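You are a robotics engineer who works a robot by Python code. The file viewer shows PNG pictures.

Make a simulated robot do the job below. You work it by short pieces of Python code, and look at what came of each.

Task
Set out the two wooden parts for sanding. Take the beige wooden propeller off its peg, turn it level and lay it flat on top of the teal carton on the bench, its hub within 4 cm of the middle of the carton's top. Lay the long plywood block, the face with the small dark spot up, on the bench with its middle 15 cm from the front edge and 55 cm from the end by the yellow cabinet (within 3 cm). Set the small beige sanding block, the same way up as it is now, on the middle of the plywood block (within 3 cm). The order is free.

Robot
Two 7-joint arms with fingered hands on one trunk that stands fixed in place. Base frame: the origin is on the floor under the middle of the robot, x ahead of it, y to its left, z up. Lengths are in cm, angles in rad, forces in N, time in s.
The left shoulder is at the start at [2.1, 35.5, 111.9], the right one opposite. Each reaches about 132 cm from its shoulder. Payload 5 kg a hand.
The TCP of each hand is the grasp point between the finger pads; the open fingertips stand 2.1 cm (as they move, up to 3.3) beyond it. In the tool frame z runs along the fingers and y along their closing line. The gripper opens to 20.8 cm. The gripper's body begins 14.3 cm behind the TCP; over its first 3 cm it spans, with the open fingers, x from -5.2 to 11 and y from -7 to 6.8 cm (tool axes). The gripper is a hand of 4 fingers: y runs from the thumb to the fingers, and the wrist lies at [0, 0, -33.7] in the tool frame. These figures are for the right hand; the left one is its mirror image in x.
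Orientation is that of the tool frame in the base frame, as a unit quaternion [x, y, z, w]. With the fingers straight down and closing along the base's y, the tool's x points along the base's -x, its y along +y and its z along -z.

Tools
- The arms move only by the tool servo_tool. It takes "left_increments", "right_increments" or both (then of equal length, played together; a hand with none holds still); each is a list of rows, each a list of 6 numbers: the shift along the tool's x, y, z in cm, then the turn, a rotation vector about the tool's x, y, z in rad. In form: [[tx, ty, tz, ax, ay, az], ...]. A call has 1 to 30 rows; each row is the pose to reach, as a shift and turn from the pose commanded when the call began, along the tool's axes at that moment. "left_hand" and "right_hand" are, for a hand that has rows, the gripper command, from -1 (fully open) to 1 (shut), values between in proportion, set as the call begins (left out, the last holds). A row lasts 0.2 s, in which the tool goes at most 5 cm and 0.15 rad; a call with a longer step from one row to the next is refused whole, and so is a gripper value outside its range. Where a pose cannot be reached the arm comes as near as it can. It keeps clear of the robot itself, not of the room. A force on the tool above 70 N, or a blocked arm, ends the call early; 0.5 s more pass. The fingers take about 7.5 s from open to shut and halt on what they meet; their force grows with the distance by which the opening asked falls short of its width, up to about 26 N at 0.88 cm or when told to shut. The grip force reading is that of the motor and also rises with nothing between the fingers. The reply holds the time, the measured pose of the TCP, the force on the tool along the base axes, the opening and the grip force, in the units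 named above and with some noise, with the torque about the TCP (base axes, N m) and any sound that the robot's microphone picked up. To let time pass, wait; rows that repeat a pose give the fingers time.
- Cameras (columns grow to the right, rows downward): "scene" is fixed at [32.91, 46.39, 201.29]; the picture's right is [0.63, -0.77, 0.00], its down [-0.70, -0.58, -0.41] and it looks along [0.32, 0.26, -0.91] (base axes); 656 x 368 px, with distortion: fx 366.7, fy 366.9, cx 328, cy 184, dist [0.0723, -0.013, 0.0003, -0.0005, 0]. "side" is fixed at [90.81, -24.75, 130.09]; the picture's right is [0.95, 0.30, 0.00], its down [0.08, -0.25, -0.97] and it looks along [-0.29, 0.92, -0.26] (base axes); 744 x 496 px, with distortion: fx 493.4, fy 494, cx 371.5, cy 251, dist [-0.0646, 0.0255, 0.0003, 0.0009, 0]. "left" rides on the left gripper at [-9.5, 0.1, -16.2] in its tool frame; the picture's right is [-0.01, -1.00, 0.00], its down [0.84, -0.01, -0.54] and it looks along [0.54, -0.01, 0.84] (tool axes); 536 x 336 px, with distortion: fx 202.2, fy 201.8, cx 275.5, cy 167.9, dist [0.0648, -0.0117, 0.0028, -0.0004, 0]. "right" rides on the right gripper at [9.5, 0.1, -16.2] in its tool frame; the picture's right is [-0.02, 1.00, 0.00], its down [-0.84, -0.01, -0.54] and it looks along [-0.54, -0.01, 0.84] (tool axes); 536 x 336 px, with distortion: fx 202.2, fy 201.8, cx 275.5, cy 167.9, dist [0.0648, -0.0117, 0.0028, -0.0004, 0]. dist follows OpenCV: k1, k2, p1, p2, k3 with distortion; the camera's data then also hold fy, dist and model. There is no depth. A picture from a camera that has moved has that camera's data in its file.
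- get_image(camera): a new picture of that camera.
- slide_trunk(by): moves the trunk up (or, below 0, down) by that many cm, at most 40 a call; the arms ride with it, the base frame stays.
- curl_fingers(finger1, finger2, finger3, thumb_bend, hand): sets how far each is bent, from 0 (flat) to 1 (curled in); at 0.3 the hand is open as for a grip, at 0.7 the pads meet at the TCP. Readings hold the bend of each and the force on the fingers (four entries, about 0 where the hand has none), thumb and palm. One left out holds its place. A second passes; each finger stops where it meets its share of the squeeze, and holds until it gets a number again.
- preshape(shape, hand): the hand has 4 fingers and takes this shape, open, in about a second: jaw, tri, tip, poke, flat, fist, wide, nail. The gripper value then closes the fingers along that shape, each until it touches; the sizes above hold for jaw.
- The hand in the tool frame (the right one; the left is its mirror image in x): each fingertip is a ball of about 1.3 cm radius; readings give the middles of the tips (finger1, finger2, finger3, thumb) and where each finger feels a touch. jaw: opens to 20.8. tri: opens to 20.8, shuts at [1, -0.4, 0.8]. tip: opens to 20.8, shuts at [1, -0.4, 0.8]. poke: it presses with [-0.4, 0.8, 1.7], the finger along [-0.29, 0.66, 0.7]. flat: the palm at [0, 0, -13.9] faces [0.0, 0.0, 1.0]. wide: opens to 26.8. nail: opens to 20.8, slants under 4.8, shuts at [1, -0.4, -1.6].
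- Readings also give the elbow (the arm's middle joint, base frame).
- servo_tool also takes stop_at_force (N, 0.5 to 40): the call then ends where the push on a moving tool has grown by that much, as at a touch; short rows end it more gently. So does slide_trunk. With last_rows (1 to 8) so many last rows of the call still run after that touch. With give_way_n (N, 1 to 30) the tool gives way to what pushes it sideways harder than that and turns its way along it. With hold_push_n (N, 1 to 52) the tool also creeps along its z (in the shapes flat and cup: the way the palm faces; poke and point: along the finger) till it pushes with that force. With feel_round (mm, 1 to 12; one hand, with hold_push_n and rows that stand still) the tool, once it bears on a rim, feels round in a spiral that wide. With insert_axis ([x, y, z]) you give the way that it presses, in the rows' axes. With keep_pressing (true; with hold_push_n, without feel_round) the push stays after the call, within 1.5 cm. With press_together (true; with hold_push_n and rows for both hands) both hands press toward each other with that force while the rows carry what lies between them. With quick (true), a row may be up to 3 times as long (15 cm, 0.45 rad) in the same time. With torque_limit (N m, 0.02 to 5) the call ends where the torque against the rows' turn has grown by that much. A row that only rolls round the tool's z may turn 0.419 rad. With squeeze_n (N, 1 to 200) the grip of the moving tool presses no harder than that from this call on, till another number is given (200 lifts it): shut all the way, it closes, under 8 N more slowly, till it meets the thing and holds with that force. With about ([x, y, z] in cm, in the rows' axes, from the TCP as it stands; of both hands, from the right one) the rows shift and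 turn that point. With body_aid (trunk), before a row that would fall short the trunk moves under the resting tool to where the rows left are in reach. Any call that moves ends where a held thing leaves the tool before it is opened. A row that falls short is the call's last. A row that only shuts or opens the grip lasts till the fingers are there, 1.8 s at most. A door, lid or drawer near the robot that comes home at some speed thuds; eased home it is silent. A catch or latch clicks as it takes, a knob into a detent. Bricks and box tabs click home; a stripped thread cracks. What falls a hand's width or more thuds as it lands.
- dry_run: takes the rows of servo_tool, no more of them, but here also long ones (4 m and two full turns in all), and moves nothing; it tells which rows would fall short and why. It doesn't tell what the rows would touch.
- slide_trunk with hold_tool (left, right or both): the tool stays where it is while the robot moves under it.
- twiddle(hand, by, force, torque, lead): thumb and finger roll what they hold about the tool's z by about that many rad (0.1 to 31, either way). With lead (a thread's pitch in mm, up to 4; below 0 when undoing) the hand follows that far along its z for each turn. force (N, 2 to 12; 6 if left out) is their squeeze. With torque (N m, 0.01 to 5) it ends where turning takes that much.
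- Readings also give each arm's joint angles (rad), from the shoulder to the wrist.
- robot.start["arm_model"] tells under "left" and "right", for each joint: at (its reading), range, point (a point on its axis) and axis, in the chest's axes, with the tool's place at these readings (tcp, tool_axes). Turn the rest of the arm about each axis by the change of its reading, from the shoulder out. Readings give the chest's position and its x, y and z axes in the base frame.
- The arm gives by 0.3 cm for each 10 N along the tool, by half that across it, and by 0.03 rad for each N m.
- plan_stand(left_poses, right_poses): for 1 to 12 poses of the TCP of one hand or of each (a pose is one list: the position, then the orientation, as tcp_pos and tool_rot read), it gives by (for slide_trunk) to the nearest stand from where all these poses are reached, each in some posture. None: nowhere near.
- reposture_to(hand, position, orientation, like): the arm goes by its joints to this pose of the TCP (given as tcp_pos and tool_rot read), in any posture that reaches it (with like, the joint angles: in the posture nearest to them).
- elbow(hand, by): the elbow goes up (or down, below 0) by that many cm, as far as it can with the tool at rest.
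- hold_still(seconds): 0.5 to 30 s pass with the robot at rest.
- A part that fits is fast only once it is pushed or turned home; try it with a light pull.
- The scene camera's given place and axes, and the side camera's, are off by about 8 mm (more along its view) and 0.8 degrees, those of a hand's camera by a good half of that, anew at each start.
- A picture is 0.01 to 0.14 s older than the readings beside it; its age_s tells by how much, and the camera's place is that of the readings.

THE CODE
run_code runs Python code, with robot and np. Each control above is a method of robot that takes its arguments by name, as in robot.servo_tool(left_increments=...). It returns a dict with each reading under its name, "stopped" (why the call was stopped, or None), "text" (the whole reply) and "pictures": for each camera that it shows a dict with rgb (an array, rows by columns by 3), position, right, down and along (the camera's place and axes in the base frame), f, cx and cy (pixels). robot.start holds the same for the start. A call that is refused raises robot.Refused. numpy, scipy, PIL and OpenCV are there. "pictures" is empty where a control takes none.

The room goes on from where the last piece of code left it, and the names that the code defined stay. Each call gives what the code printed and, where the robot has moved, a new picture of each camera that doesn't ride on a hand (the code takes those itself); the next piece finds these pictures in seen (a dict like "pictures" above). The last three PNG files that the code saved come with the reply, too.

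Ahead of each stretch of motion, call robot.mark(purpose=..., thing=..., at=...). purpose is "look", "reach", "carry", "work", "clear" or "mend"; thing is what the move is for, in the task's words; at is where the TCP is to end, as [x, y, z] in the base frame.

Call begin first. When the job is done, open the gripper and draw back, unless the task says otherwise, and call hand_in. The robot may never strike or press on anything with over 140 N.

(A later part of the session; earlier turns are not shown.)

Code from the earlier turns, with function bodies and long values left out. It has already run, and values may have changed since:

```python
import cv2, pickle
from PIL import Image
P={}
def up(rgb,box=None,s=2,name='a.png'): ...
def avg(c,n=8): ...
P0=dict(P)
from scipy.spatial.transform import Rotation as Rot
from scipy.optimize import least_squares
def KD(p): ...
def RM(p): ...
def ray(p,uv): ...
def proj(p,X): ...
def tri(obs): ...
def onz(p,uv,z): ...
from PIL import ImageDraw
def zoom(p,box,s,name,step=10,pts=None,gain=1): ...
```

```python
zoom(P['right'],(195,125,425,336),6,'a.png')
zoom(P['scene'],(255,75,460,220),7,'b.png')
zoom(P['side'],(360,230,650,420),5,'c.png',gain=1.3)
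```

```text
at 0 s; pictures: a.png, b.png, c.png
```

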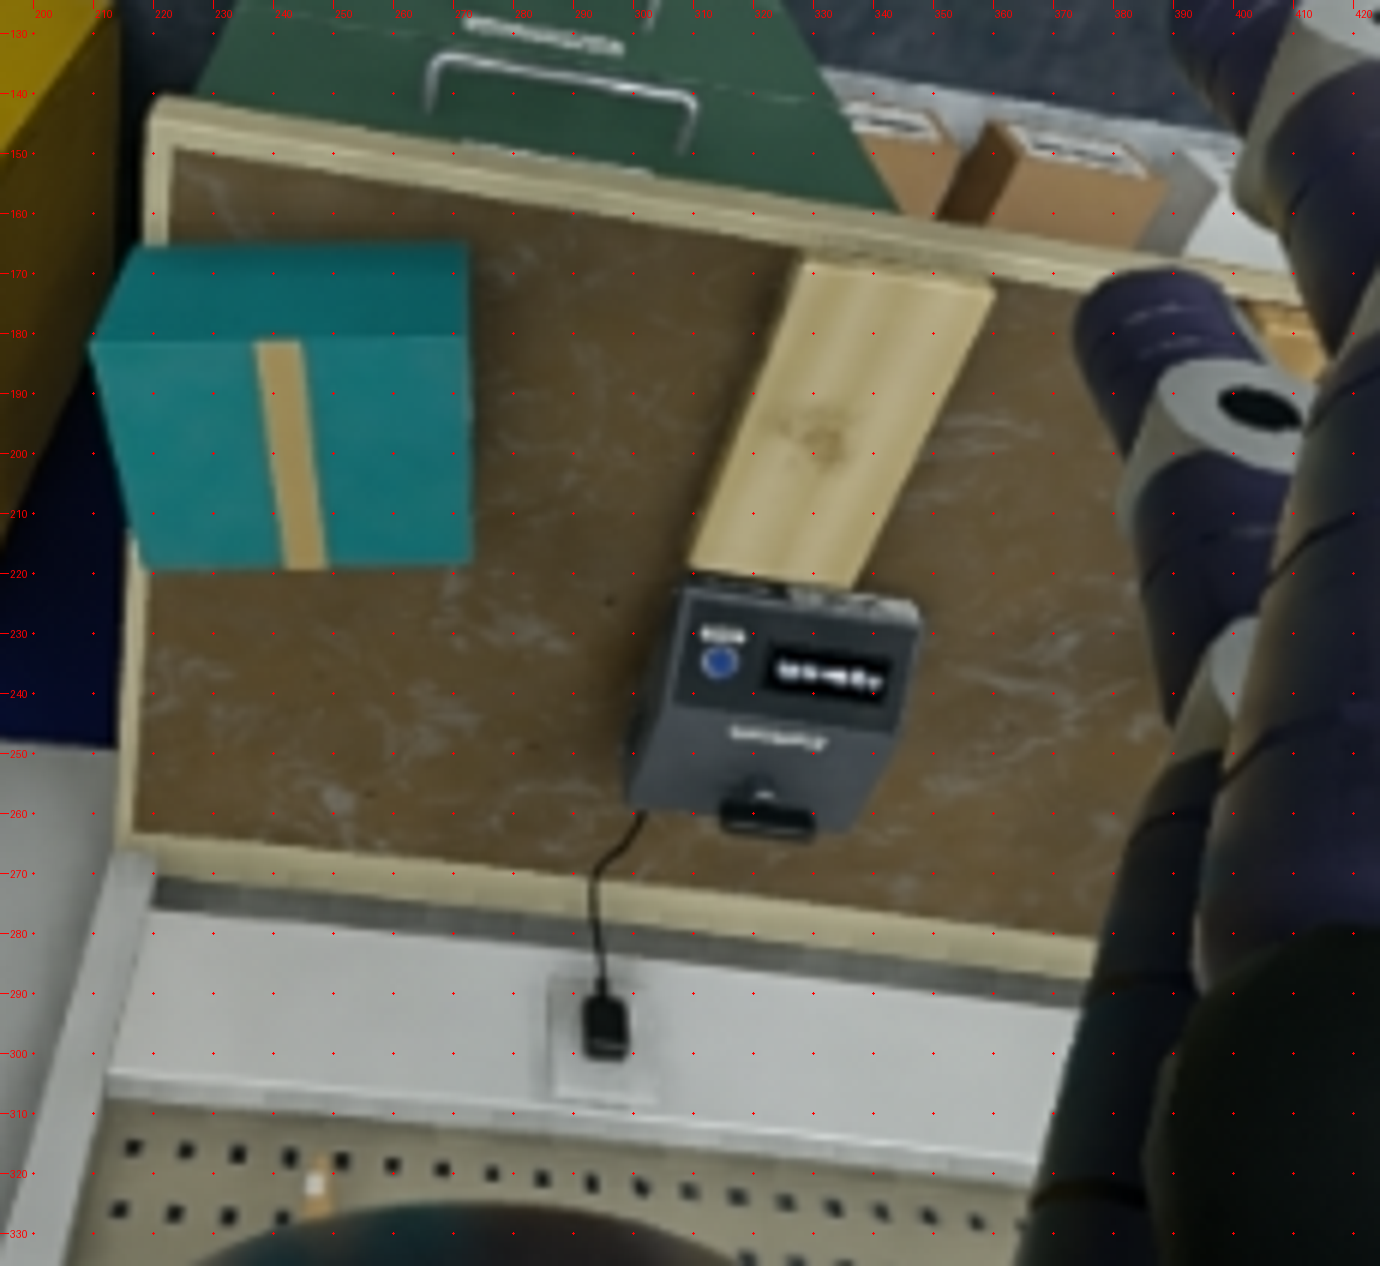

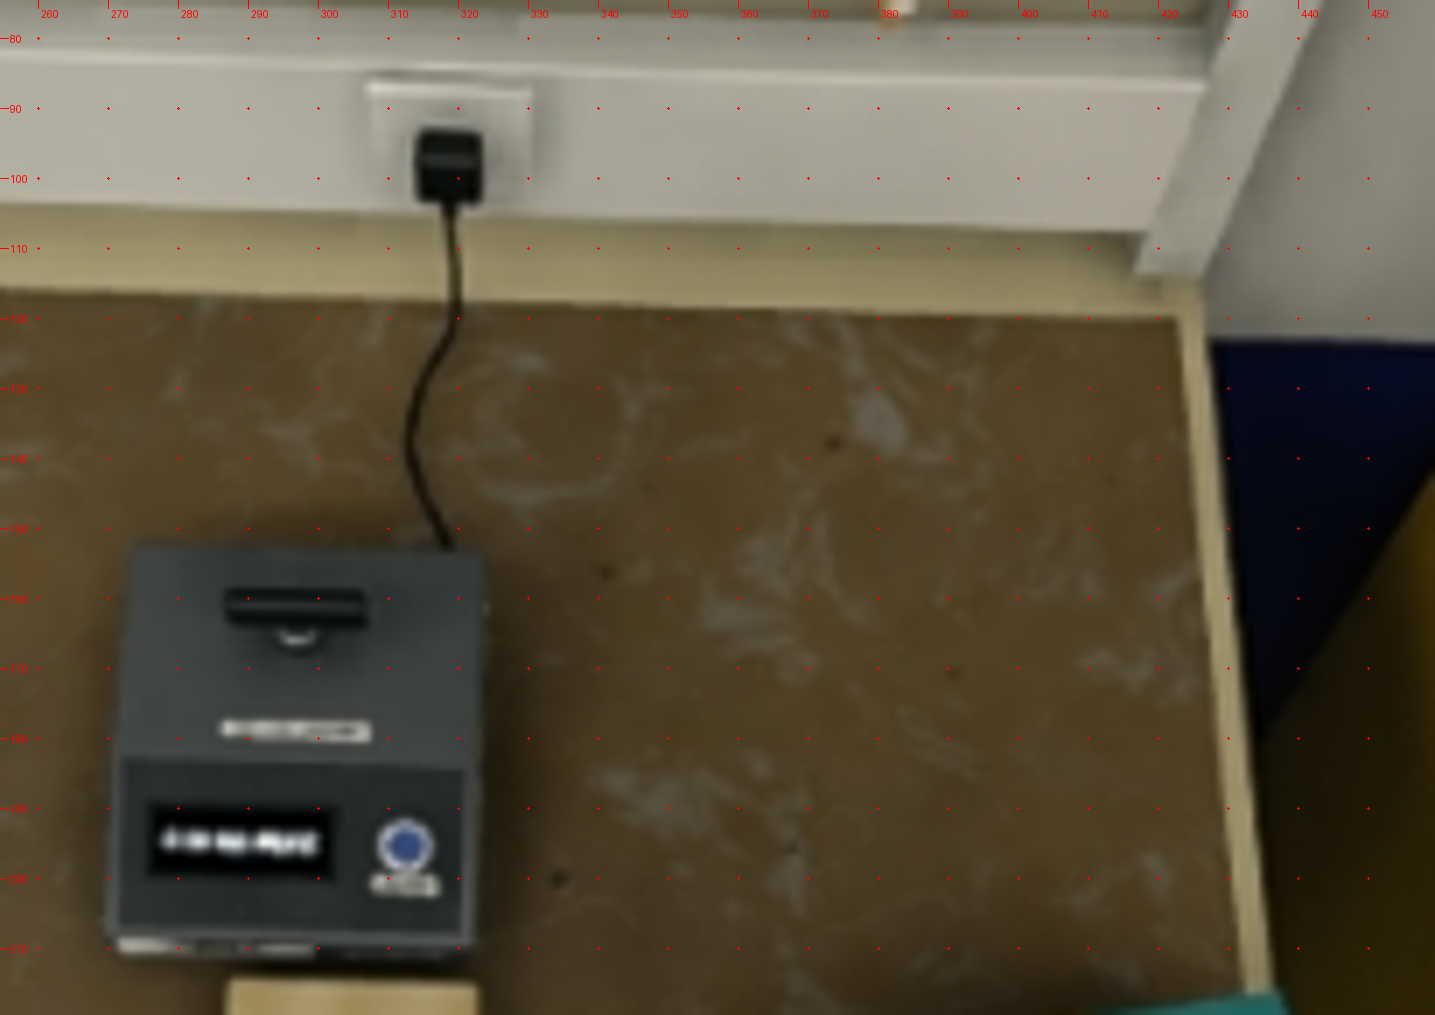

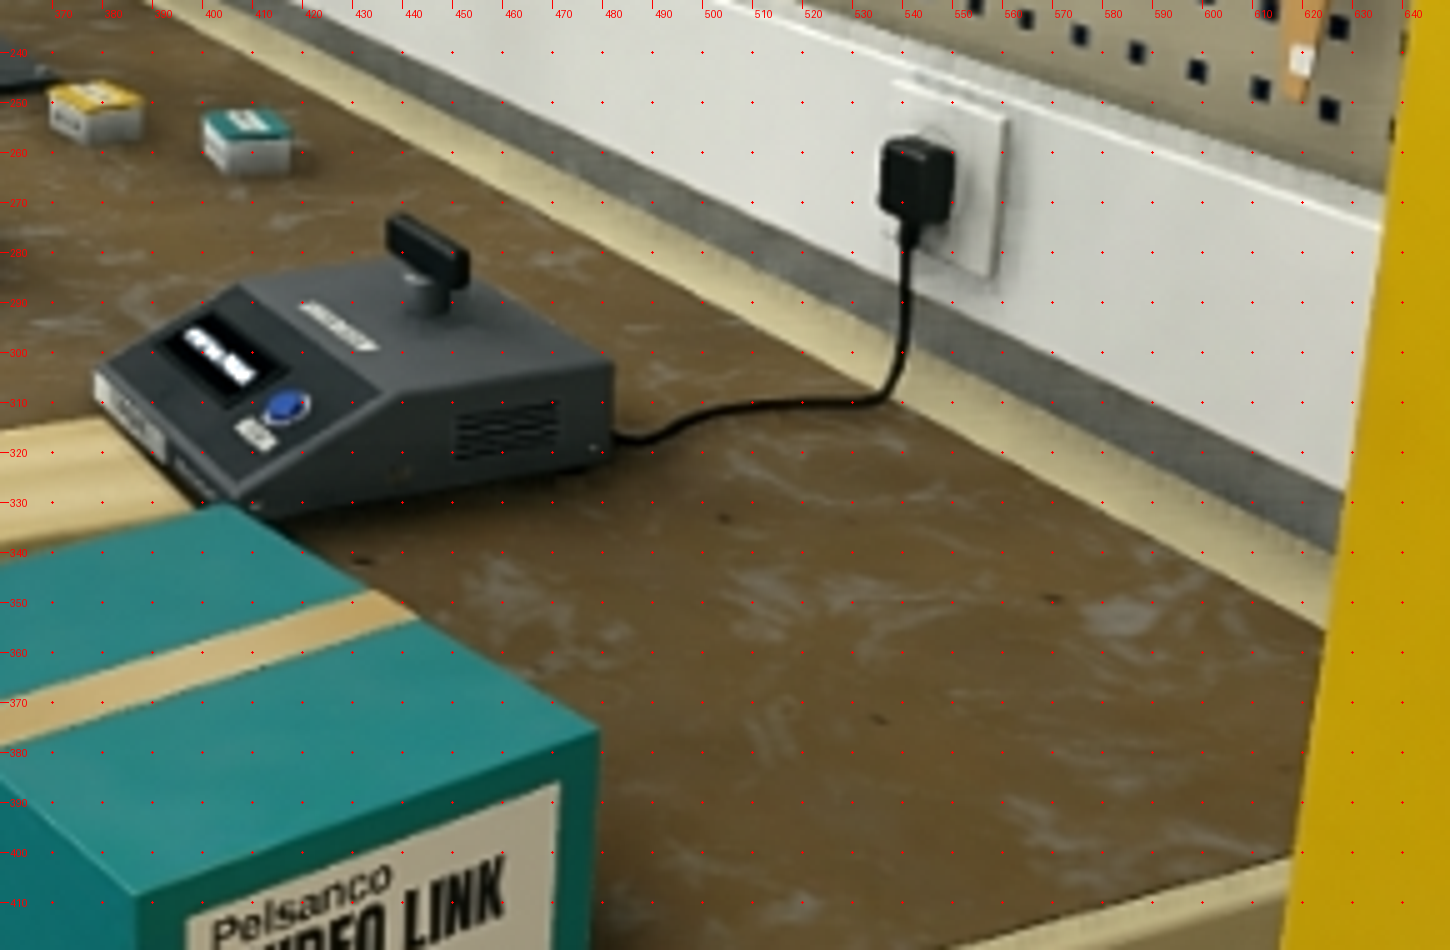

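```python
def Z(box,s): return lambda X,Y:(X/s-.5+box[0],Y/s-.5+box[1])
s1=Z((200,195),6);d1=Z((245,280),6);l1=Z((255,0),5);r1=Z((195,125),6);s2=Z((255,75),7);d2=Z((360,230),5);s3=Z((360,20),12);d3=Z((580,70),6)
OB={
'cBL':dict(scene=s1(1053,186),side=d1(963,303),left=l1(1186,331),right=r1(472,565)),
'cBR':dict(scene=s1(1424,129),side=d1(1410,572),right=r1(143,570)),
'cFR':dict(scene=s1(1527,455),side=d1(853,775),left=l1(1390,682),right=r1(89,344)),
'cFL':dict(scene=s1(1130,520),side=d1(469,434),right=r1(468,337)),
'tBL':dict(scene=s1(1216,160),side=d1(1139,407),left=l1(1392,329),right=r1(327,568)),
'tBR':dict(scene=s1(1262,152),side=d1(1194,440),right=r1(286,569)),
'tFL':dict(scene=s1(1305,492),side=d1(614,568),left=l1(1168,677),right=r1(302,341)),
'tFR':dict(scene=s1(1355,484),side=d1(661,607),left=l1(1216,679),right=r1(255,342)),
'cFLb':dict(scene=s1(1103,556),side=d1(479,748),right=r1(468,242)),
'matFR':dict(scene=s1(1446,632),side=d1(542,1171),right=r1(173,149)),
'matBR':dict(scene=s2(1176,319),right=r1(134,832)),
'pBL':dict(scene=s1(527,119),side=d1(810,199),left=l1(595,43),right=r1(852,587)),
'pBR':dict(scene=s1(739,124),left=l1(829,100),right=r1(690,565)),
'pFL':dict(scene=s1(490,598),side=d1(184,293),left=l1(398,572),right=r1(995,287)),
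'pFR':dict(scene=s1(723,603),side=d1(240,428),left=l1(577,608),right=r1(806,262)),
'dot1':dict(scene=s1(810,34),side=d1(1127,373),right=r1(610,601)),
'dot2':dict(scene=s2(605,572),side=d2(724,518),right=r1(533,746)),
'dot3':dict(scene=s2(833,442),side=d2(1052,598),right=r1(370,794)),
'dot4':dict(scene=s2(953,673),side=d2(879,719)),
'dot5':dict(scene=s1(41,397),left=l1(27,292)),
'dot6':dict(scene=s1(42,502),left=l1(28,404)),
'btn':dict(scene=s2(405,846),side=d2(287,407),right=r1(719,661)),
'wm':dict(scene=s3(286,668),side=d3(242,1031),right=r1(315,1184)),
'pegtip':dict(scene=s3(385,328),side=d3(208,574)),
'hole':dict(scene=s3(370,265),side=d3(278,610)),
}
for k,o in OB.items():
    X,e=tri([(P0[c],uv) for c,uv in o.items()]); print(k,X.round(1),e)
S=robot.start
def tips(S,h):
    R=Rot.from_quat(S[h+'_tool_rot']); return R.apply(np.array(S[h+'_fingertips']))+S[h+'_tcp_pos']
T=np.vstack([tips(S,'left'),tips(S,'right')]);print(T)
zoom(P0['side'],(30,60,330,180),5,'a.png',pts=T,gain=1.5)
zoom(P0['scene'],(60,170,250,270),8,'b.png',pts=T,gain=1.5)
```

```text
cBL [70.6 57.7 92.2] [array([ 1.6, -2.5]), array([-3.7,  1.1]), array([-0.7, -0.1]), array([ 0.6, -0.1])]
cBR [85.5 44.7 92. ] [array([ 1.3, -2.6]), array([-5.1,  2.1]), array([ 0.4, -0.1])]
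cFR [74.3 31.9 92.2] [array([ 1.8, -3.1]), array([-5.5,  0.1]), array([-1.9, -0.3]), array([ 0.2, -0.3])]
cFL [59.4 45.1 92. ] [array([ 1. , -3.1]), array([-4.3,  1. ]), array([ 0.7, -0.4])]
tBL [77.2 52.  92.2] [array([ 1.7, -2.5]), array([-4.2,  1.3]), array([-1.,  0.]), array([ 0.5, -0. ])]
tBR [79.  50.4 92.1] [array([ 1.5, -2.5]), array([-4.2,  1.7]), array([ 0.7, -0.1])]
tFL [66.  39.2 92.2] [array([ 1.5, -3.3]), array([-4.1,  0.1]), array([-1.6,  0.2]), array([ 0.4, -0.5])]
tFR [67.8 37.6 92.2] [array([ 1.5, -3.2]), array([-4.5,  0.2]), array([-1.4,  0. ]), array([ 0.4, -0.5])]
cFLb [59.4 45.  82.1] [array([ 1. , -3.3]), array([-4. ,  0.5]), array([ 0.7, -0.9])]
matFR [67.7 29.2 81.8] [array([ 1. , -3.4]), array([-4.5,  0.2]), array([ 0.7, -1.1])]
matBR [119.3  69.4  82.2] [array([ 1.3, -0.3]), array([ 1. , -0.3])]
pBL [58.  83.7 84. ] [array([ 2.5, -2.5]), array([-2.6,  1.1]), array([-1.3,  0.3]), array([1.2, 0.2])]
pBR [65.  74.2 84.1] [array([ 1.9, -1.8]), array([-2.4,  2. ]), array([ 1. , -0.2])]
pFL [37.8 67.8 83.9] [array([ 3.1, -3.7]), array([-2.7,  0.7]), array([-1.8,  0.7]), array([ 1.3, -0. ])]
pFR [45.  58.6 83.9] [array([ 2.2, -3.7]), array([-2.6, -0.1]), array([-1.7,  0.6]), array([ 0.6, -0.7])]
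dot1 [72.8 75.2 82. ] [array([ 1.8, -2.6]), array([-3.4,  1.6]), array([ 1. , -0.1])]
dot2 [87.9 84.2 82. ] [array([ 2. , -2.2]), array([-3.2,  2.3]), array([1.1, 0.4])]
dot3 [102.   79.6  82.1] [array([ 1.9, -2.1]), array([-3.8,  2.5]), array([0.8, 0.3])]
dot4 [94.6 66.8 82. ] [array([ 1.1, -2.5]), array([-4.8,  2. ])]
dot5 [30.  93.8 82.1] [array([ 2.7, -2. ]), array([-3. ,  2.2])]
dot6 [26.2 89.6 81.9] [array([ 2.8, -1.9]), array([-2.8,  1.7])]
btn [67.9 81.  86.5] [array([ 2.1, -2.6]), array([-2.9,  1.7]), array([1.4, 0.1])]
wm [110.   84.9 105.1] [array([ 2. , -1.9]), array([-3.5,  3.6]), array([0.6, 1.2])]
pegtip [106.9  82.8 121.3] [array([ 1.5, -2.4]), array([-3.3,  2.3])]
hole [109.5  84.8 120. ] [array([ 1.6, -2.4]), array([-3.4,  2.4])]
[[ 24.37075775  97.16716212 128.8617383 ]
 [ 20.61892737  92.80954243 128.86614642]
 [ 38.21183022  77.38076175 128.91806923]
 [ 42.07370642  81.78818293 128.93390288]
 [ 29.10306693  29.81409762 126.7737071 ]
 [ 32.97254055  34.21502749 126.73920699]
 [ 50.40101526  18.91723736 126.67606833]
 [ 46.68199938  14.49069714 126.7506506 ]]
at 0 s; pictures: a.png, b.png
```

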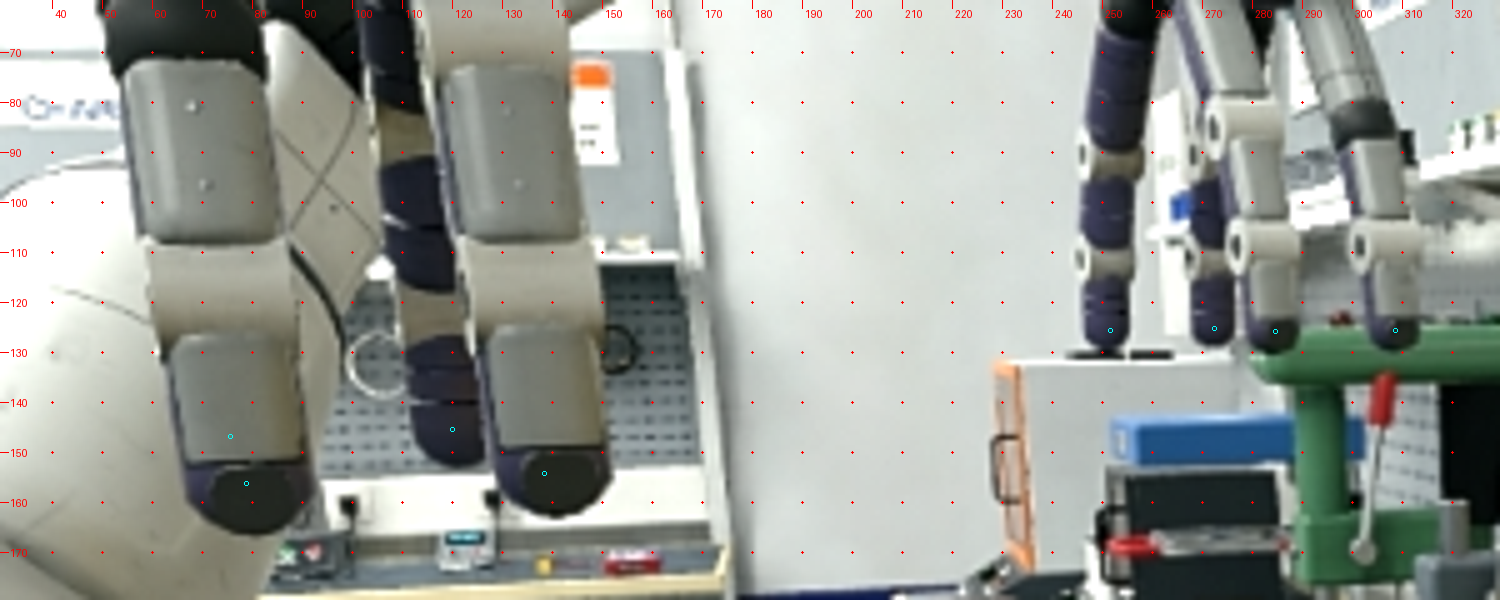

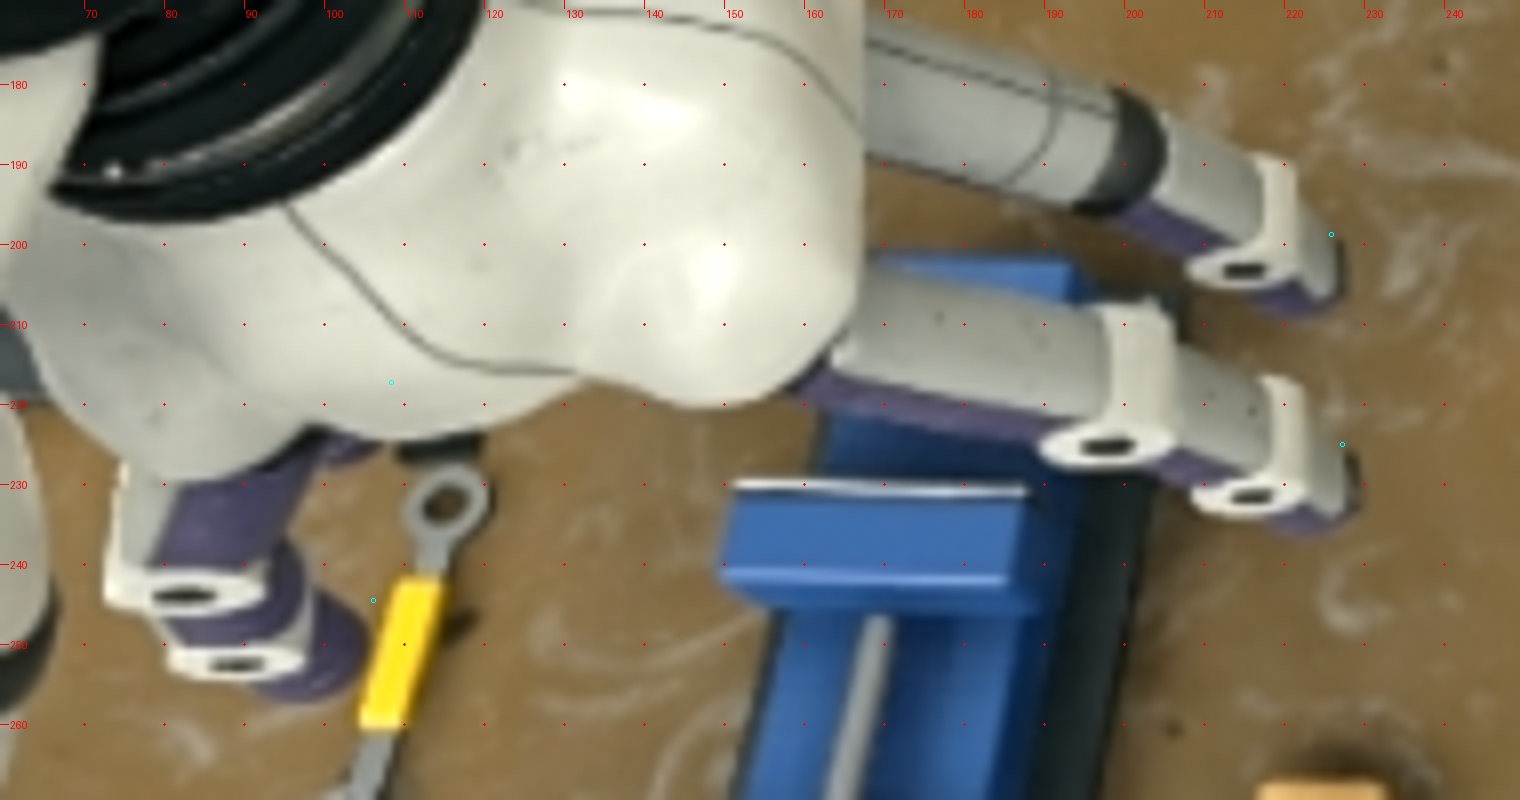

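```python
zoom(P0['right'],(100,95,450,215),4,'a.png',pts=tips(S,'right'),gain=1.5)
zoom(P0['left'],(100,95,450,215),4,'b.png',pts=tips(S,'left'),gain=1.5)
```

```text
at 0 s; pictures: a.png, b.png
```

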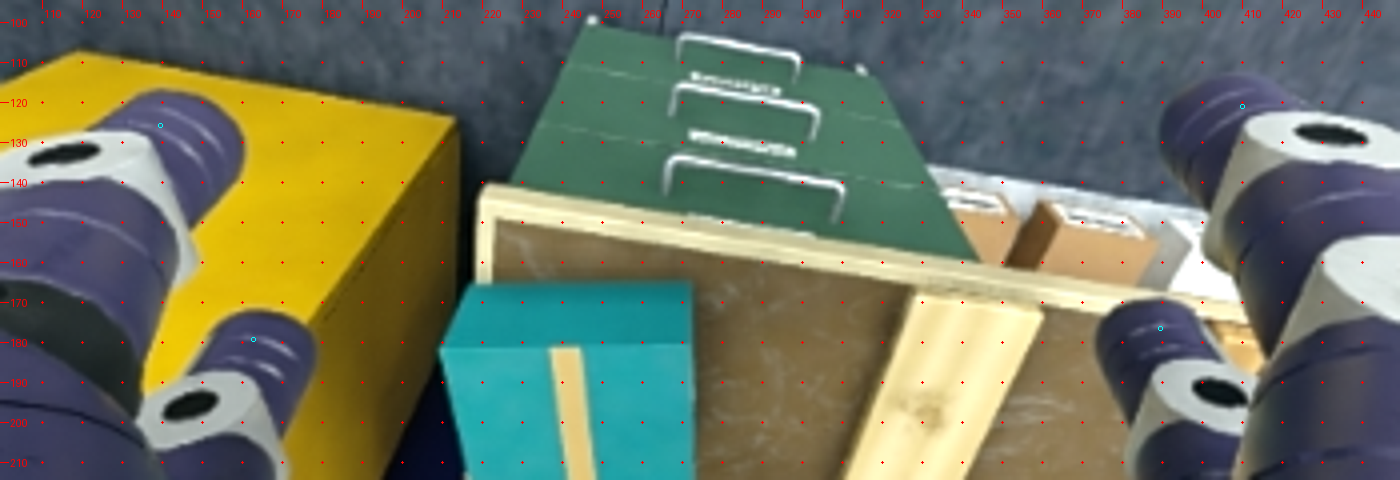

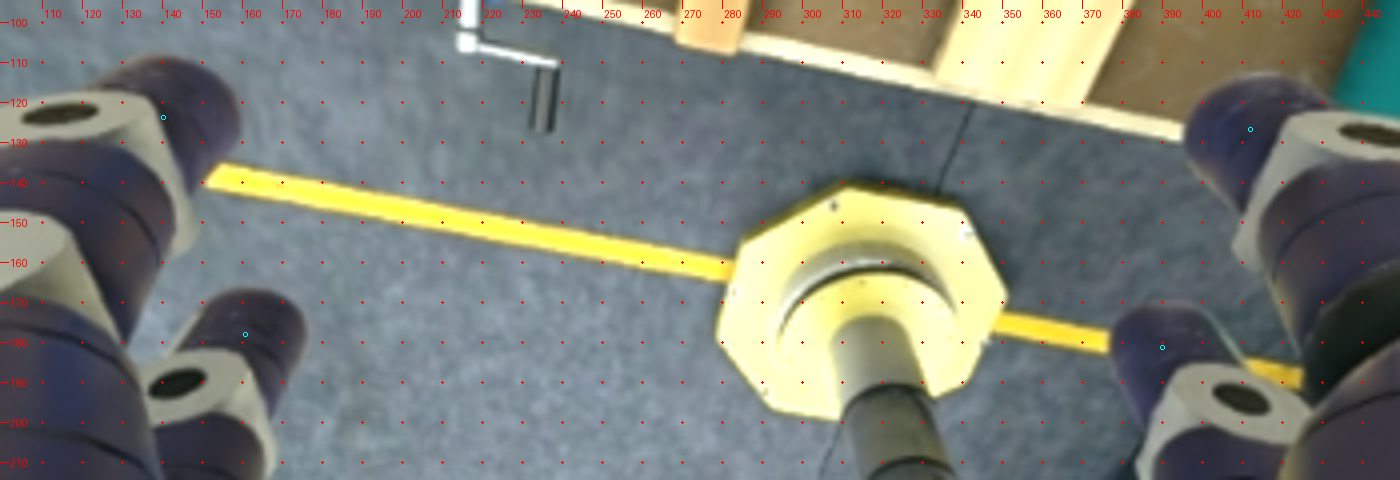

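```python
hz=Z((100,95),4); d4=Z((30,60),5); s4=Z((60,170),8)
TL=tips(S,'left');TR=tips(S,'right')
SIL=[('right',TR[3],hz(168,89)),('right',TR[3],hz(245,150)),('right',TR[2],hz(256,309)),('right',TR[2],hz(317,355)),
('right',TR[0],hz(1228,73)),('right',TR[0],hz(1158,130)),('right',TR[1],hz(1155,298)),('right',TR[1],hz(1096,345)),
('left',TL[0],hz(165,55)),('left',TL[0],hz(241,120)),('left',TL[1],hz(250,288)),('left',TL[1],hz(307,332)),
('left',TL[3],hz(1260,73)),('left',TL[3],hz(1184,135)),('left',TL[2],hz(1165,303)),('left',TL[2],hz(1110,348)),
('side',TR[3],d4(250,535)),('side',TR[2],d4(555,518)),('side',TR[1],d4(455,467)),
('side',TL[1],d4(1106,350)),('side',TL[0],d4(1213,347)),('side',TL[2],d4(1272,353)),('side',TL[3],d4(1393,351)),
('scene',TL[3],s4(1300,318)),('scene',TL[3],s4(1348,270)),('scene',TL[2],s4(1310,535)),('scene',TL[2],s4(1361,485)),('scene',TL[1],s4(305,703)),('scene',TL[1],s4(368,645))]
CEN=[('side',TR[3],d4(251,478)),('side',TR[2],d4(553,465)),('side',TL[1],d4(1106,326)),('side',TL[0],d4(1213,324)),('side',TL[2],d4(1271,327)),('side',TL[3],d4(1392,325))]
cams=['scene','side','left','right']
def corr(p,d):
    R=RM(p); q=dict(p); q['position']=np.array(p['position'])+R.T@d[:3]
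    R2=Rot.from_rotvec(d[3:]).as_matrix()@R
    q['right'],q['down'],q['along']=R2; return q
keys=list(OB)
X0=np.array([tri([(P0[c],uv) for c,uv in OB[k].items()])[0] for k in keys])
def res(x):
    D={c:x[6*i:6*i+6] for i,c in enumerate(cams)}; Q={c:corr(P0[c],D[c]) for c in cams}
    X=dict(zip(keys,x[24:].reshape(-1,3))); r=[]
    for c in cams:
        f=1 if c in('scene','side') else .55
        r+=list(D[c]/(f*np.array([.5,.5,.8,.009,.009,.009])))
        ks=[k for k in keys if c in OB[k]]
        r+=list(((proj(Q[c],[X[k] for k in ks])-np.array([OB[k][c] for k in ks]))/.4).ravel())
    for c,C,uv in SIL:
        o,d=ray(Q[c],uv); r.append((np.linalg.norm(np.cross(C-o,d))-1.3)/.15)
    for c,C,uv in CEN:
        r.append((proj(Q[c],C)[0,0]-uv[0])/1.)
    for g in (['dot1','dot2','dot3','dot4','dot5','dot6','matFR','matBR'],['cBL','cBR','cFR','cFL','tBL','tBR','tFL','tFR']):
        z=np.array([X[k][2] for k in g]); r+=list((z-z.mean())/.05)
    return np.array(r)
sol=least_squares(res,np.r_[np.zeros(24),X0.ravel()],x_scale='jac')
CD={c:sol.x[6*i:6*i+6] for i,c in enumerate(cams)}
Q={c:corr(P0[c],CD[c]) for c in cams}
XX=dict(zip(keys,sol.x[24:].reshape(-1,3)))
cov=np.linalg.inv(sol.jac.T@sol.jac); sd=np.sqrt(np.diag(cov))
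np.set_printoptions(suppress=True,precision=3,linewidth=150)
print(2*sol.cost,len(sol.fun)-len(sol.x))
for c in cams: print(c,CD[c])
for i,k in enumerate(keys): print(k,XX[k].round(2),sd[24+3*i:27+3*i].round(2))
```

```text
54.27608335425381 130
scene [-0.129 -0.508  1.089 -0.003 -0.01  -0.003]
side [-0.479  0.414  0.174  0.001 -0.002 -0.01 ]
left [-0.052 -0.021 -0.084 -0.002  0.003  0.001]
right [-0.035 -0.474 -0.407  0.002 -0.    -0.002]
cBL [70.87 57.6  91.83] [0.14 0.11 0.14]
cBR [85.78 44.45 91.85] [0.18 0.13 0.15]
cFR [74.6  31.67 91.87] [0.16 0.12 0.14]
cFL [59.69 44.93 91.86] [0.13 0.11 0.14]
tBL [77.44 51.85 91.86] [0.15 0.12 0.14]
tBR [79.33 50.23 91.87] [0.16 0.13 0.14]
tFL [66.21 39.08 91.85] [0.14 0.11 0.14]
tFR [68.04 37.44 91.88] [0.14 0.11 0.14]
cFLb [59.7  44.79 81.94] [0.14 0.13 0.17]
matFR [67.85 28.9  81.77] [0.16 0.12 0.17]
matBR [120.56  69.31  81.79] [0.33 0.22 0.18]
pBL [58.35 83.67 83.65] [0.13 0.13 0.17]
pBR [65.69 74.27 83.56] [0.16 0.13 0.24]
pFL [38.07 67.85 83.66] [0.11 0.12 0.16]
pFR [45.25 58.52 83.58] [0.12 0.12 0.15]
dot1 [73.11 74.95 81.8 ] [0.16 0.17 0.18]
dot2 [88.28 83.91 81.79] [0.19 0.2  0.18]
dot3 [102.3   79.29  81.79] [0.22 0.21 0.18]
dot4 [94.98 66.33 81.79] [0.2  0.19 0.18]
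dot5 [30.85 93.89 81.79] [0.14 0.15 0.18]
dot6 [27.06 89.73 81.79] [0.14 0.14 0.18]
btn [68.29 80.7  86.38] [0.15 0.18 0.18]
wm [110.44  84.67 104.84] [0.23 0.21 0.19]
pegtip [107.37  82.53 120.73] [0.21 0.2  0.17]
hole [110.    84.55 119.42] [0.22 0.2  0.18]
at 0 s; pictures: none, as the robot has not moved
```

```python
ZB=81.8
c1=onz(Q['side'],d1(503,1235),ZB-.1); print('corner',c1)
e=[onz(Q['scene'],s1(*a),ZB) for a in [(1446,632),(1000,615),(740,607),(300,598),(10,592)]]
e=np.array(e);print(e)
dv=XX['matBR']-XX['matFR'];print(np.degrees(np.arctan2(dv[1],dv[0])), np.degrees(np.arctan2(*(e[-1]-e[0])[[1,0]]))-90)
TH=np.radians(37.5)
V=np.array([np.cos(TH),np.sin(TH),0]);U=np.array([-np.sin(TH),np.cos(TH),0]);ZZ=np.array([0,0,1.])
O=np.array([c1[0],c1[1],0])
def B(X): X=np.array(X,float)-O; return np.stack([X@U,X@V,X@ZZ],-1)
def W(u,v,z): return O+u*U+v*V+z*ZZ
for k in keys: print(k,B(XX[k]).round(2))
def ortho(p,z,u0,u1,v0,v1,s=12,gain=1.2):
    us=np.arange(u1,u0,-1/s);vs=np.arange(v1,v0,-1/s)
    uu,vv=np.meshgrid(us,vs);X=O+uu[...,None]*U+vv[...,None]*V+z*ZZ
    uv=proj(p,X.reshape(-1,3)).reshape(*uu.shape,2).astype(np.float32)
    im=cv2.remap(np.asarray(p['rgb'],np.float32),uv[...,0],uv[...,1],cv2.INTER_CUBIC)
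    im=Image.fromarray(np.clip(im*gain,0,255).astype(np.uint8));d=ImageDraw.Draw(im)
    for u in range(int(np.ceil(u0/5))*5,int(u1),5):
        d.text(((u1-u)*s+2,0),str(u),fill='red')
        for v in range(int(np.ceil(v0/5))*5,int(v1),5):
            x,y=(u1-u)*s,(v1-v)*s; d.line([x-2,y,x+2,y],fill='red');d.line([x,y-2,x,y+2],fill='red'); d.text((0,y),str(v),fill='red')
    return im
ortho(Q['scene'],ZB,-10,125,-15,80,11).save('a.png')
ortho(Q['left'],83.6,40,110,-10,40,16).save('b.png')
```

```text
corner [67.737 26.658 81.7  ]
[[67.823 28.982 81.8  ]
 [53.966 47.158 81.8  ]
 [45.801 57.851 81.8  ]
 [31.946 75.865 81.8  ]
 [22.985 87.673 81.8  ]]
37.47425592340329 37.37844311773456
cBL [22.64 21.32 91.83]
cBR [ 3.13 25.14 91.85]
cFR [-0.21  8.5  91.87]
cFL [19.39  4.74 91.86]
tBL [14.08 23.04 91.86]
tBR [11.64 23.54 91.87]
tFL [10.78  6.35 91.85]
tFR [ 8.37  6.8  91.88]
cFLb [19.28  4.66 81.94]
matFR [ 1.71  1.45 81.77]
matBR [ 1.68 67.88 81.79]
pBL [50.94 27.26 83.65]
pBR [39.02 27.36 83.56]
pFL [50.74  1.54 83.66]
pFR [38.96  1.56 83.58]
dot1 [35.05 33.66 81.8 ]
dot2 [32.92 51.15 81.79]
dot3 [20.72 59.46 81.79]
dot4 [14.89 45.77 81.79]
dot5 [75.8  11.66 81.79]
dot6 [74.8   6.13 81.79]
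btn [42.54 33.33 86.38]
wm [ 20.03  69.19 104.84]
pegtip [ 20.2   65.46 120.73]
hole [ 20.2   68.77 119.42]
at 0 s; pictures: a.png, b.png
```

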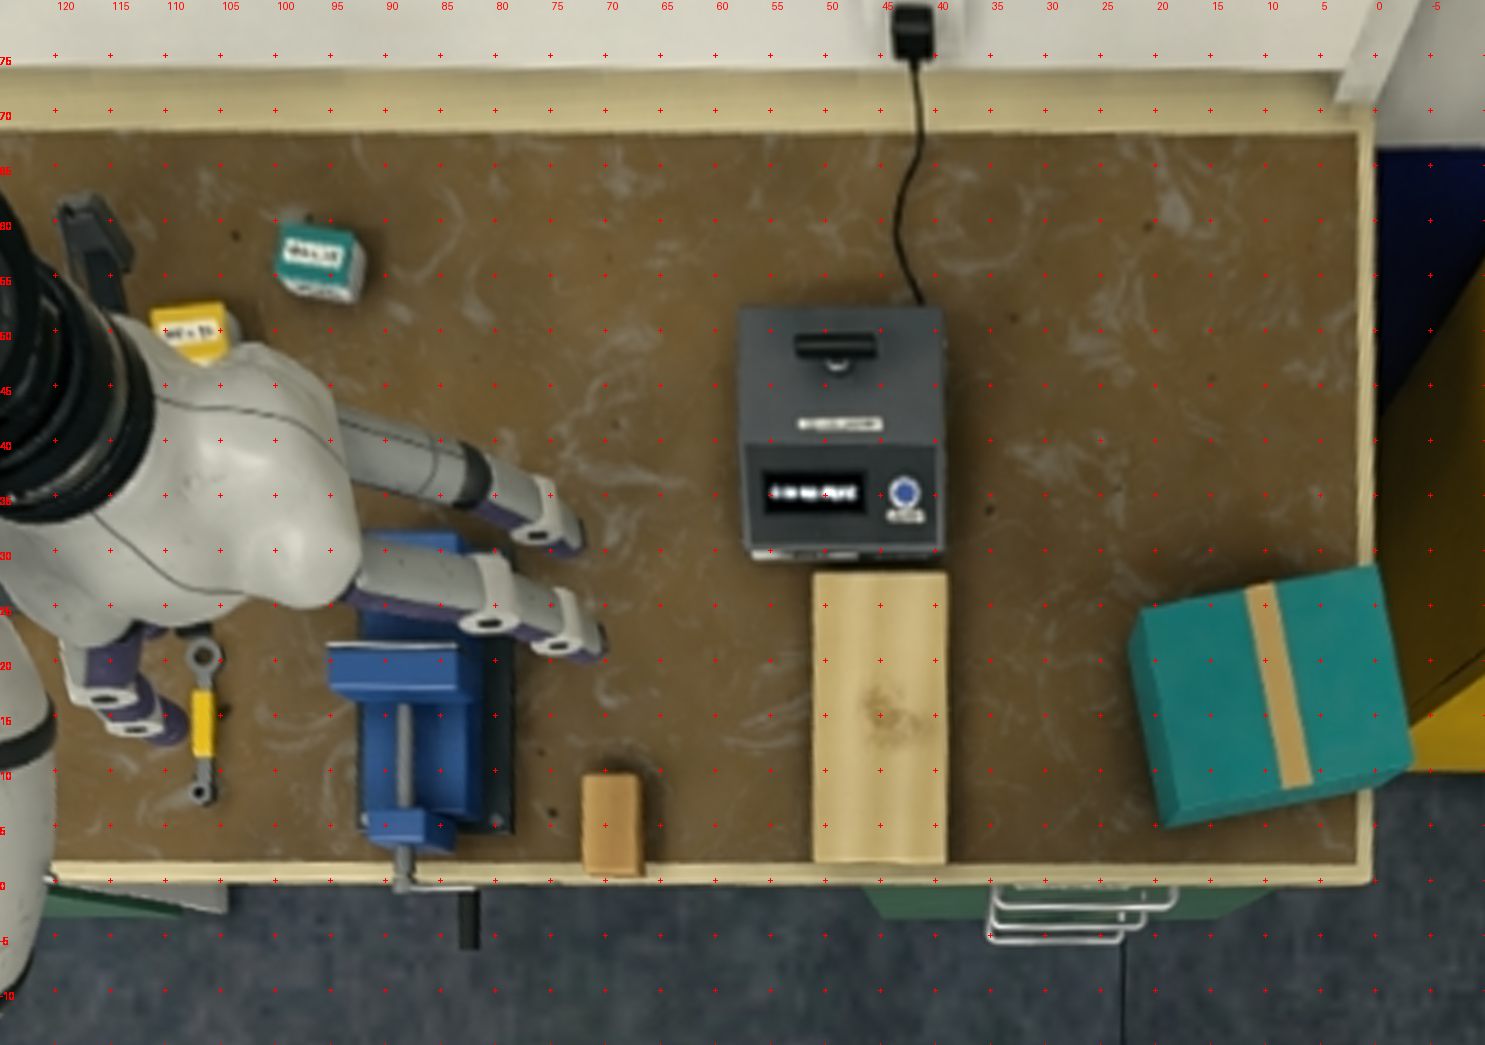

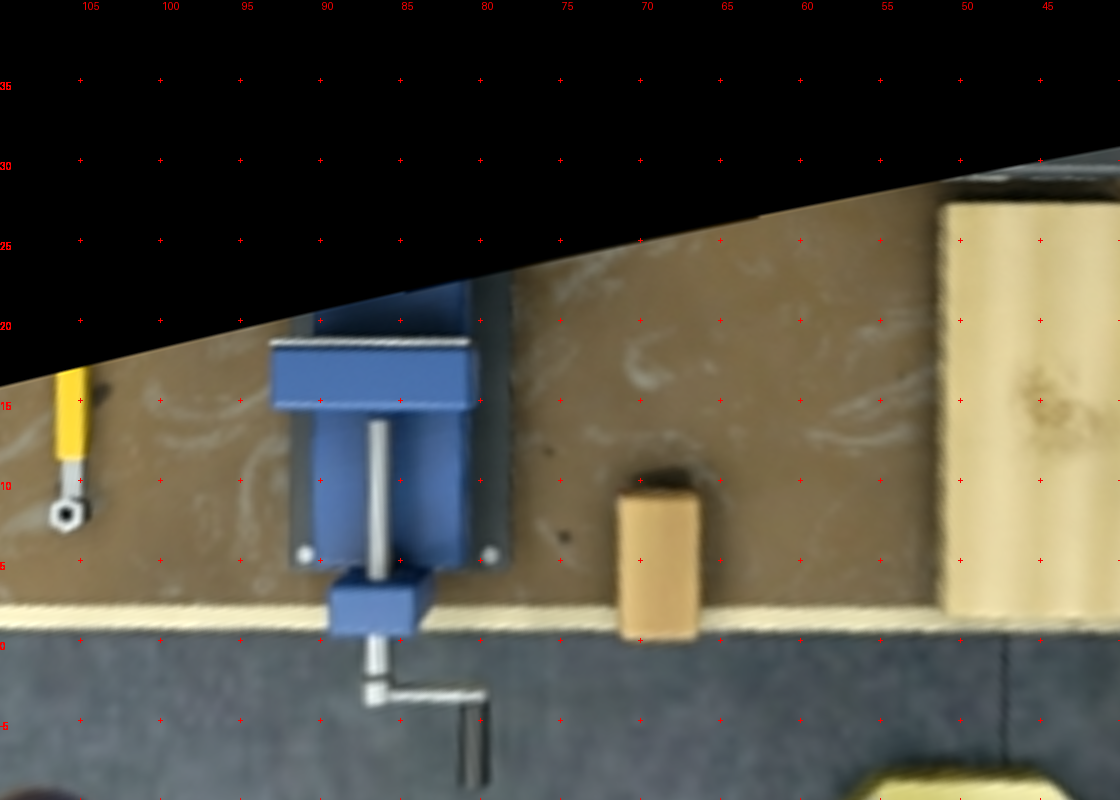

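```python
for nm,o in dict(sBL=dict(scene=s1(104,436),side=d1(272,76),left=l1(93,372)),sBR=dict(scene=s1(199,436),side=d1(295,118),left=l1(180,388)),
 sFR=dict(scene=s1(180,608),side=d1(92,142),left=l1(146,546)),sFL=dict(scene=s1(82,606),side=d1(80,100),left=l1(68,530)),
 devFL=dict(scene=s1(421,80),side=d1(803,145),right=r1(920,622)),devFR=dict(scene=s1(737,86),left=l1(852,50),right=r1(682,592))).items():
    X,e=tri([(Q[c],uv) for c,uv in o.items()]);print(nm,B(X),e)
def onplane(p,uv,n,X):
    o,d=ray(p,uv); return o+d*((X-o)@n)/(d@n)
print('shelf corner',B(tri([(Q['scene'],(1232/2.5-.5,69/2.5-.5)),(Q['side'],(1253/2-.5,39/2-.5))])[0]))
for nm,a in dict(pegbase=(375,596),pegbend=(222,598),pegtip=(208,574),peg_in_hole=(285,600),top=(350,101),bot=(235,1082),hubtop=(285,563),hubbot=(275,657)).items():
    print(nm,B(onplane(Q['side'],d3(*a),U,W(20.2,0,0))))
for nm,a in dict(hubL=(243,610),hubR=(317,610),holeL=(262,610),holeR=(296,610),holeB=(277,631)).items():
    print(nm,B(onplane(Q['side'],d3(*a),V,W(0,68.77,0))))
zoom(Q['side'],(605,140,655,200),18,'a.png',step=5,gain=1.8)
for k in ['left_tcp_pos','right_tcp_pos','left_elbow','right_elbow']: print(k,B(S[k]))
print(B([2.1,35.5,111.9]))
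for a in [(1135,683),(1393,692)]: print('cab',B(onz(Q['scene'],(a[0]/2.5,a[1]/2.5),0)))
for a in [(430,250),(238,215)]: print('cab',B(onz(Q['right'],(a[0]/2,a[1]/2),0)))
```

```text
sBL [71.388  9.034 84.604] [array([-0.2,  0. ]), array([-0.3,  0. ]), array([ 0.3, -0.3])]
sBR [66.535  9.155 84.287] [array([-0. ,  0.1]), array([ 0., -0.]), array([ 0.1, -0.1])]
sFR [66.306  0.403 84.5  ] [array([-0.4,  0.7]), array([ 0.3, -0.2]), array([ 0.4, -0.4])]
sFL [71.105  0.461 84.75 ] [array([-0.4,  0.5]), array([-0.1, -0.1]), array([ 0.4, -0.5])]
devFL [56.852 29.408 83.723] [array([0.4, 0.1]), array([ 0.7, -0.3]), array([ 0.5, -0.3])]
devFR [39.157 29.367 83.989] [array([-0.1,  0.2]), array([ 1.4, -1. ]), array([ 0.3, -0.3])]
shelf corner [  4.135  47.911 143.801]
pegbase [ 20.2    73.171 119.73 ]
pegbend [ 20.2    66.19  119.906]
pegtip [ 20.2    65.455 120.72 ]
peg_in_hole [ 20.2    69.033 119.74 ]
top [ 20.2    69.466 135.81 ]
bot [ 20.2    69.354 102.97 ]
hubtop [ 20.2    68.842 120.978]
hubbot [ 20.2    68.873 117.835]
hubL [ 21.67   68.77  119.273]
hubR [ 18.614  68.77  119.569]
holeL [ 20.869  68.77  119.351]
holeR [ 19.464  68.77  119.486]
holeB [ 20.146  68.77  118.718]
left_tcp_pos [ 70.275   8.047 129.69 ]
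right_tcp_pos [ 15.234 -23.562 127.61 ]
left_elbow [ 84.265 -32.393 143.05 ]
right_elbow [-15.719 -57.9   151.26 ]
[ 46.972 -46.69  111.9  ]
cab [-31.206  26.555   0.   ]
cab [-84.662  26.824   0.   ]
cab [-20.371  28.281   0.   ]
cab [-84.271  27.681   0.   ]
at 0 s; pictures: a.png
```

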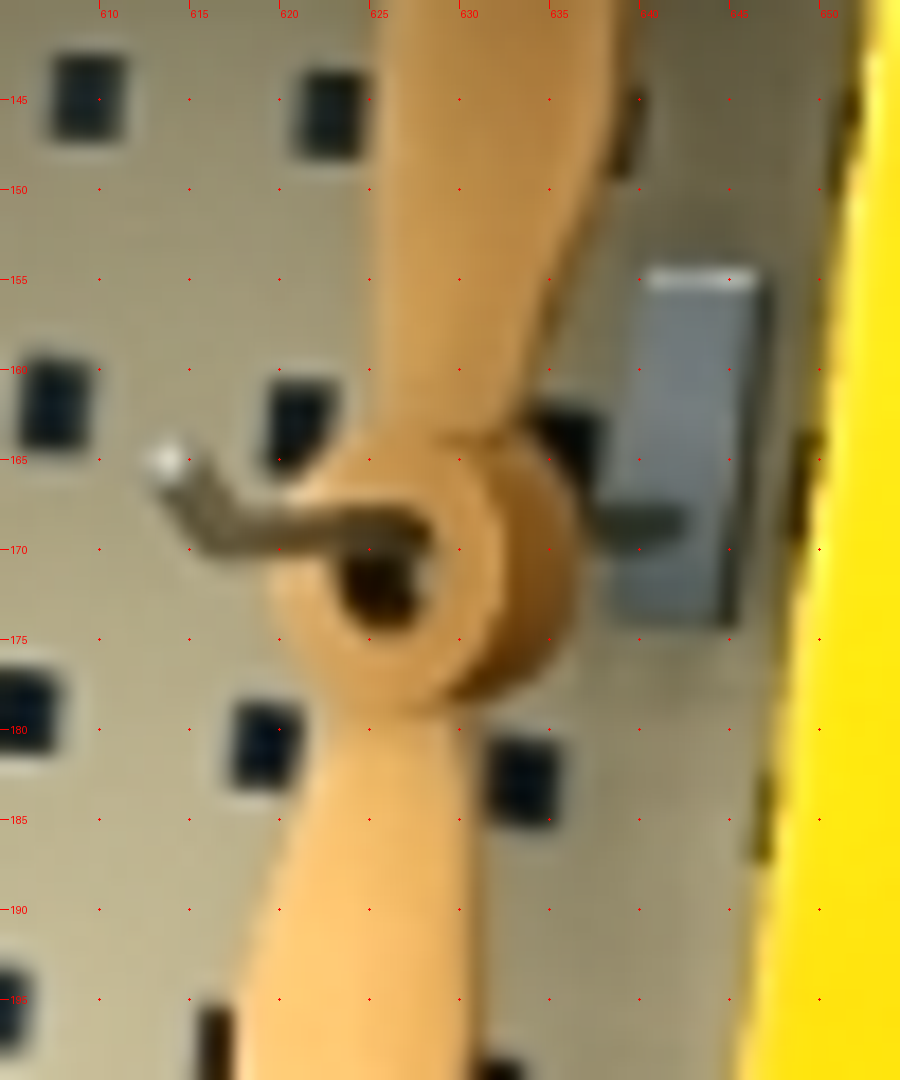

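```python
from scipy.spatial.transform import Slerp
def frame(z,y):
    z=np.array(z,float);z/=np.linalg.norm(z);y=np.array(y,float);y-=z*(y@z);y/=np.linalg.norm(y)
    return Rot.from_matrix(np.c_[np.cross(y,z),y,z])
RD=frame(-ZZ,U); RH=frame(V,U)
cmd=[np.array(S['left_tcp_pos'],float),Rot.from_quat(S['left_tool_rot'])]
last=S
def bez(pts,t):
    pts=[np.array(p,float) for p in pts]
    while len(pts)>1: pts=[a*(1-t)+b*t for a,b in zip(pts,pts[1:])]
    return pts[0]
def timed(fun,step=4.,ang=.12,ramp=2.5):
    ts=np.linspace(0,1,301);ps=[fun(t) for t in ts]
    c=np.r_[0,np.cumsum([max(np.linalg.norm(b[0]-a[0])/step,(a[1].inv()*b[1]).magnitude()/ang,1e-9) for a,b in zip(ps,ps[1:])])]
    n=1
    while True:
        k=np.arange(n); w=np.minimum(1,np.minimum(k+1,n-k)/(ramp+.5)) if ramp else np.ones(n)
        if w.sum()>=c[-1]: break
        n+=1
    s=np.cumsum(w)/w.sum()*c[-1]
    return [fun(float(np.clip(np.interp(x,c,ts),0,1))) for x in s]
def path(ctrl,R1=None,rspan=(0,1),start=None,**kw):
    p0,R0=start or cmd; R1=R0 if R1 is None else R1
    sl=Slerp([0,1],Rot.concatenate([R0,R1]))
    return timed(lambda t:(bez([p0]+list(ctrl),t),sl(float(np.clip((t-rspan[0])/(rspan[1]-rspan[0]),0,1)))),**kw)
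def rows(poses):
    p0,R0=cmd
    return [[float(x) for x in np.r_[R0.inv().apply(p-p0),(R0.inv()*R).as_rotvec()]] for p,R in poses]
def show(r):
    print('t',r['clock'],'stopped',r['stopped'],'| tcpB',B(r['left_tcp_pos']).round(2),'cmdB',B(cmd[0]).round(2),'rot err',(cmd[1].inv()*Rot.from_quat(r['left_tool_rot'])).as_rotvec().round(3))
    print(' F',r['left_ft_force'],'T',r['left_wrist_torque'],'w',r['left_gripper_width'],'grip',r['left_finger_force'],r['left_finger forces'])
    print(' tips',r['left_fingertips'],'\n q',r['left_joint angles'],'elbowB',B(r['left_elbow']).round(1),'chest',r['chest position'])
    for l in r['text'].split('\n'):
        if l.split(':')[0] not in S: print('  >>',l)
def go(poses,**kw):
    global last
    r=robot.servo_tool(left_increments=rows(poses),**kw); last=r
    if r['stopped']: cmd[:]=[np.array(r['left_tcp_pos'],float),Rot.from_quat(r['left_tool_rot'])]
    else: cmd[:]=poses[-1]
    show(r); return r
def dry(poses): print(len(poses),robot.dry_run(left_increments=rows(poses))['text'])
def gv(w): return float(1-2*w/20.8)
def mark(p,t,at): robot.mark(purpose=p,thing=t,at=[float(x) for x in at])
def cam(c,n=6): return corr(avg(c,n),CD[c])
pl=path([W(48,13.6,112),W(44.9,14.4,102),W(44.9,14.4,90)],RD,rspan=(0,.7))
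dry(pl)
dry([(W(44.9,14.4,85),RD),(W(55,14.5,87),RD),(W(68.8,4.8,85),RD),(W(55,14.5,95),RD),(W(35,35,110),frame(V-ZZ,U)),(W(20.2,55,119.4),RH),(W(20.2,69,119.4),RH),(W(20.2,55,120),RH),(W(15,35,112),frame(V-ZZ,U)),(W(11.2,15,95),RD)])
```

```text
15 every row is in reach
left fingertips at the last pose, as now bent (base frame): [[46.8, 82.1, 89.2], [42.2, 78.5, 89.2], [56.5, 60.0, 89.2], [61.1, 63.5, 89.2]]
10 every row is in reach
left fingertips at the last pose, as now bent (base frame): [[67.8, 55.7, 94.1], [63.2, 52.2, 94.1], [77.5, 33.6, 94.1], [82.1, 37.2, 94.1]]
at 0 s; pictures: scene, side
```

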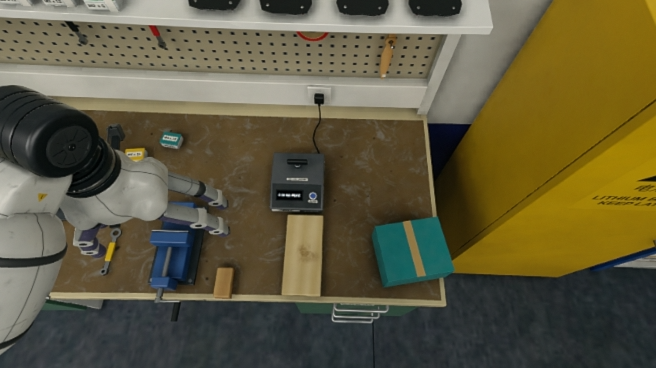

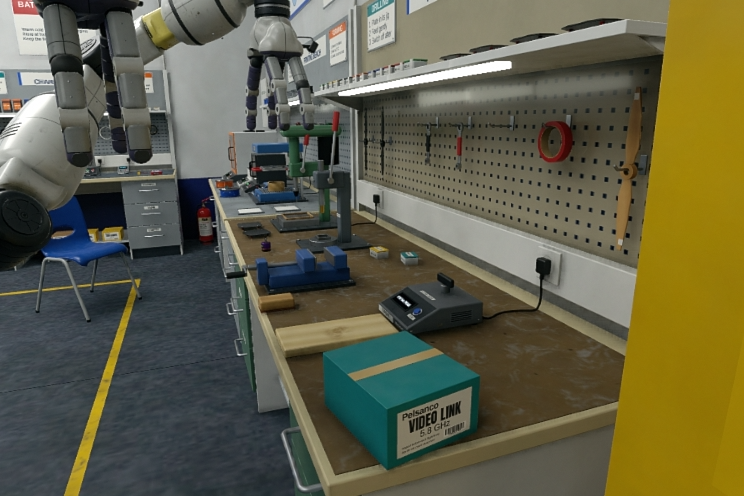

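```python
mark('reach','long plywood block',W(44.9,14.4,85))
pl=path([W(48,13.6,112),W(44.9,14.4,102),W(44.9,14.4,88.5)],RD,rspan=(0,.7))
r=go(pl,left_hand=gv(14.5))
L1=cam('left');up(L1['rgb'],None,2,'left.png')
print(B(tips(r,'left')))
zoom(L1,(100,0,450,300),3,'a.png',step=20,pts=[XX[k] for k in ['pBL','pBR','pFL','pFR']]+list(tips(r,'left')))
```

```text
t 3.5 stopped None | tcpB [44.97 14.41 88.65] cmdB [44.9 14.4 88.5] rot err [-0.006  0.004  0.003]
 F [-0.8, -0.4, -0.1] T [0.01, -0.04, -0.01] w 13.79 grip 0.0 [0.0, 0.0, 0.0, 0.0, 0.1, 0.0]
 tips [[-2.89, 8.52, 0.86], [2.95, 8.46, 0.79], [2.88, -8.52, 0.85], [-2.84, -8.57, 0.76]] 
 q [-0.073, 2.079, -0.098, 1.927, -1.136, 1.248, -0.641] elbowB [ 79.1 -14.6 135.8] chest [0.17, 0.07, 111.98]
  >> left joints allow a turn about the tool's z of: [2.443, -4.014]
[[53.491 17.319 87.826]
 [53.446 11.48  87.921]
 [36.467 11.502 87.764]
 [36.401 17.222 87.829]]
at 7 s; pictures: scene, side, left.png, a.png
```

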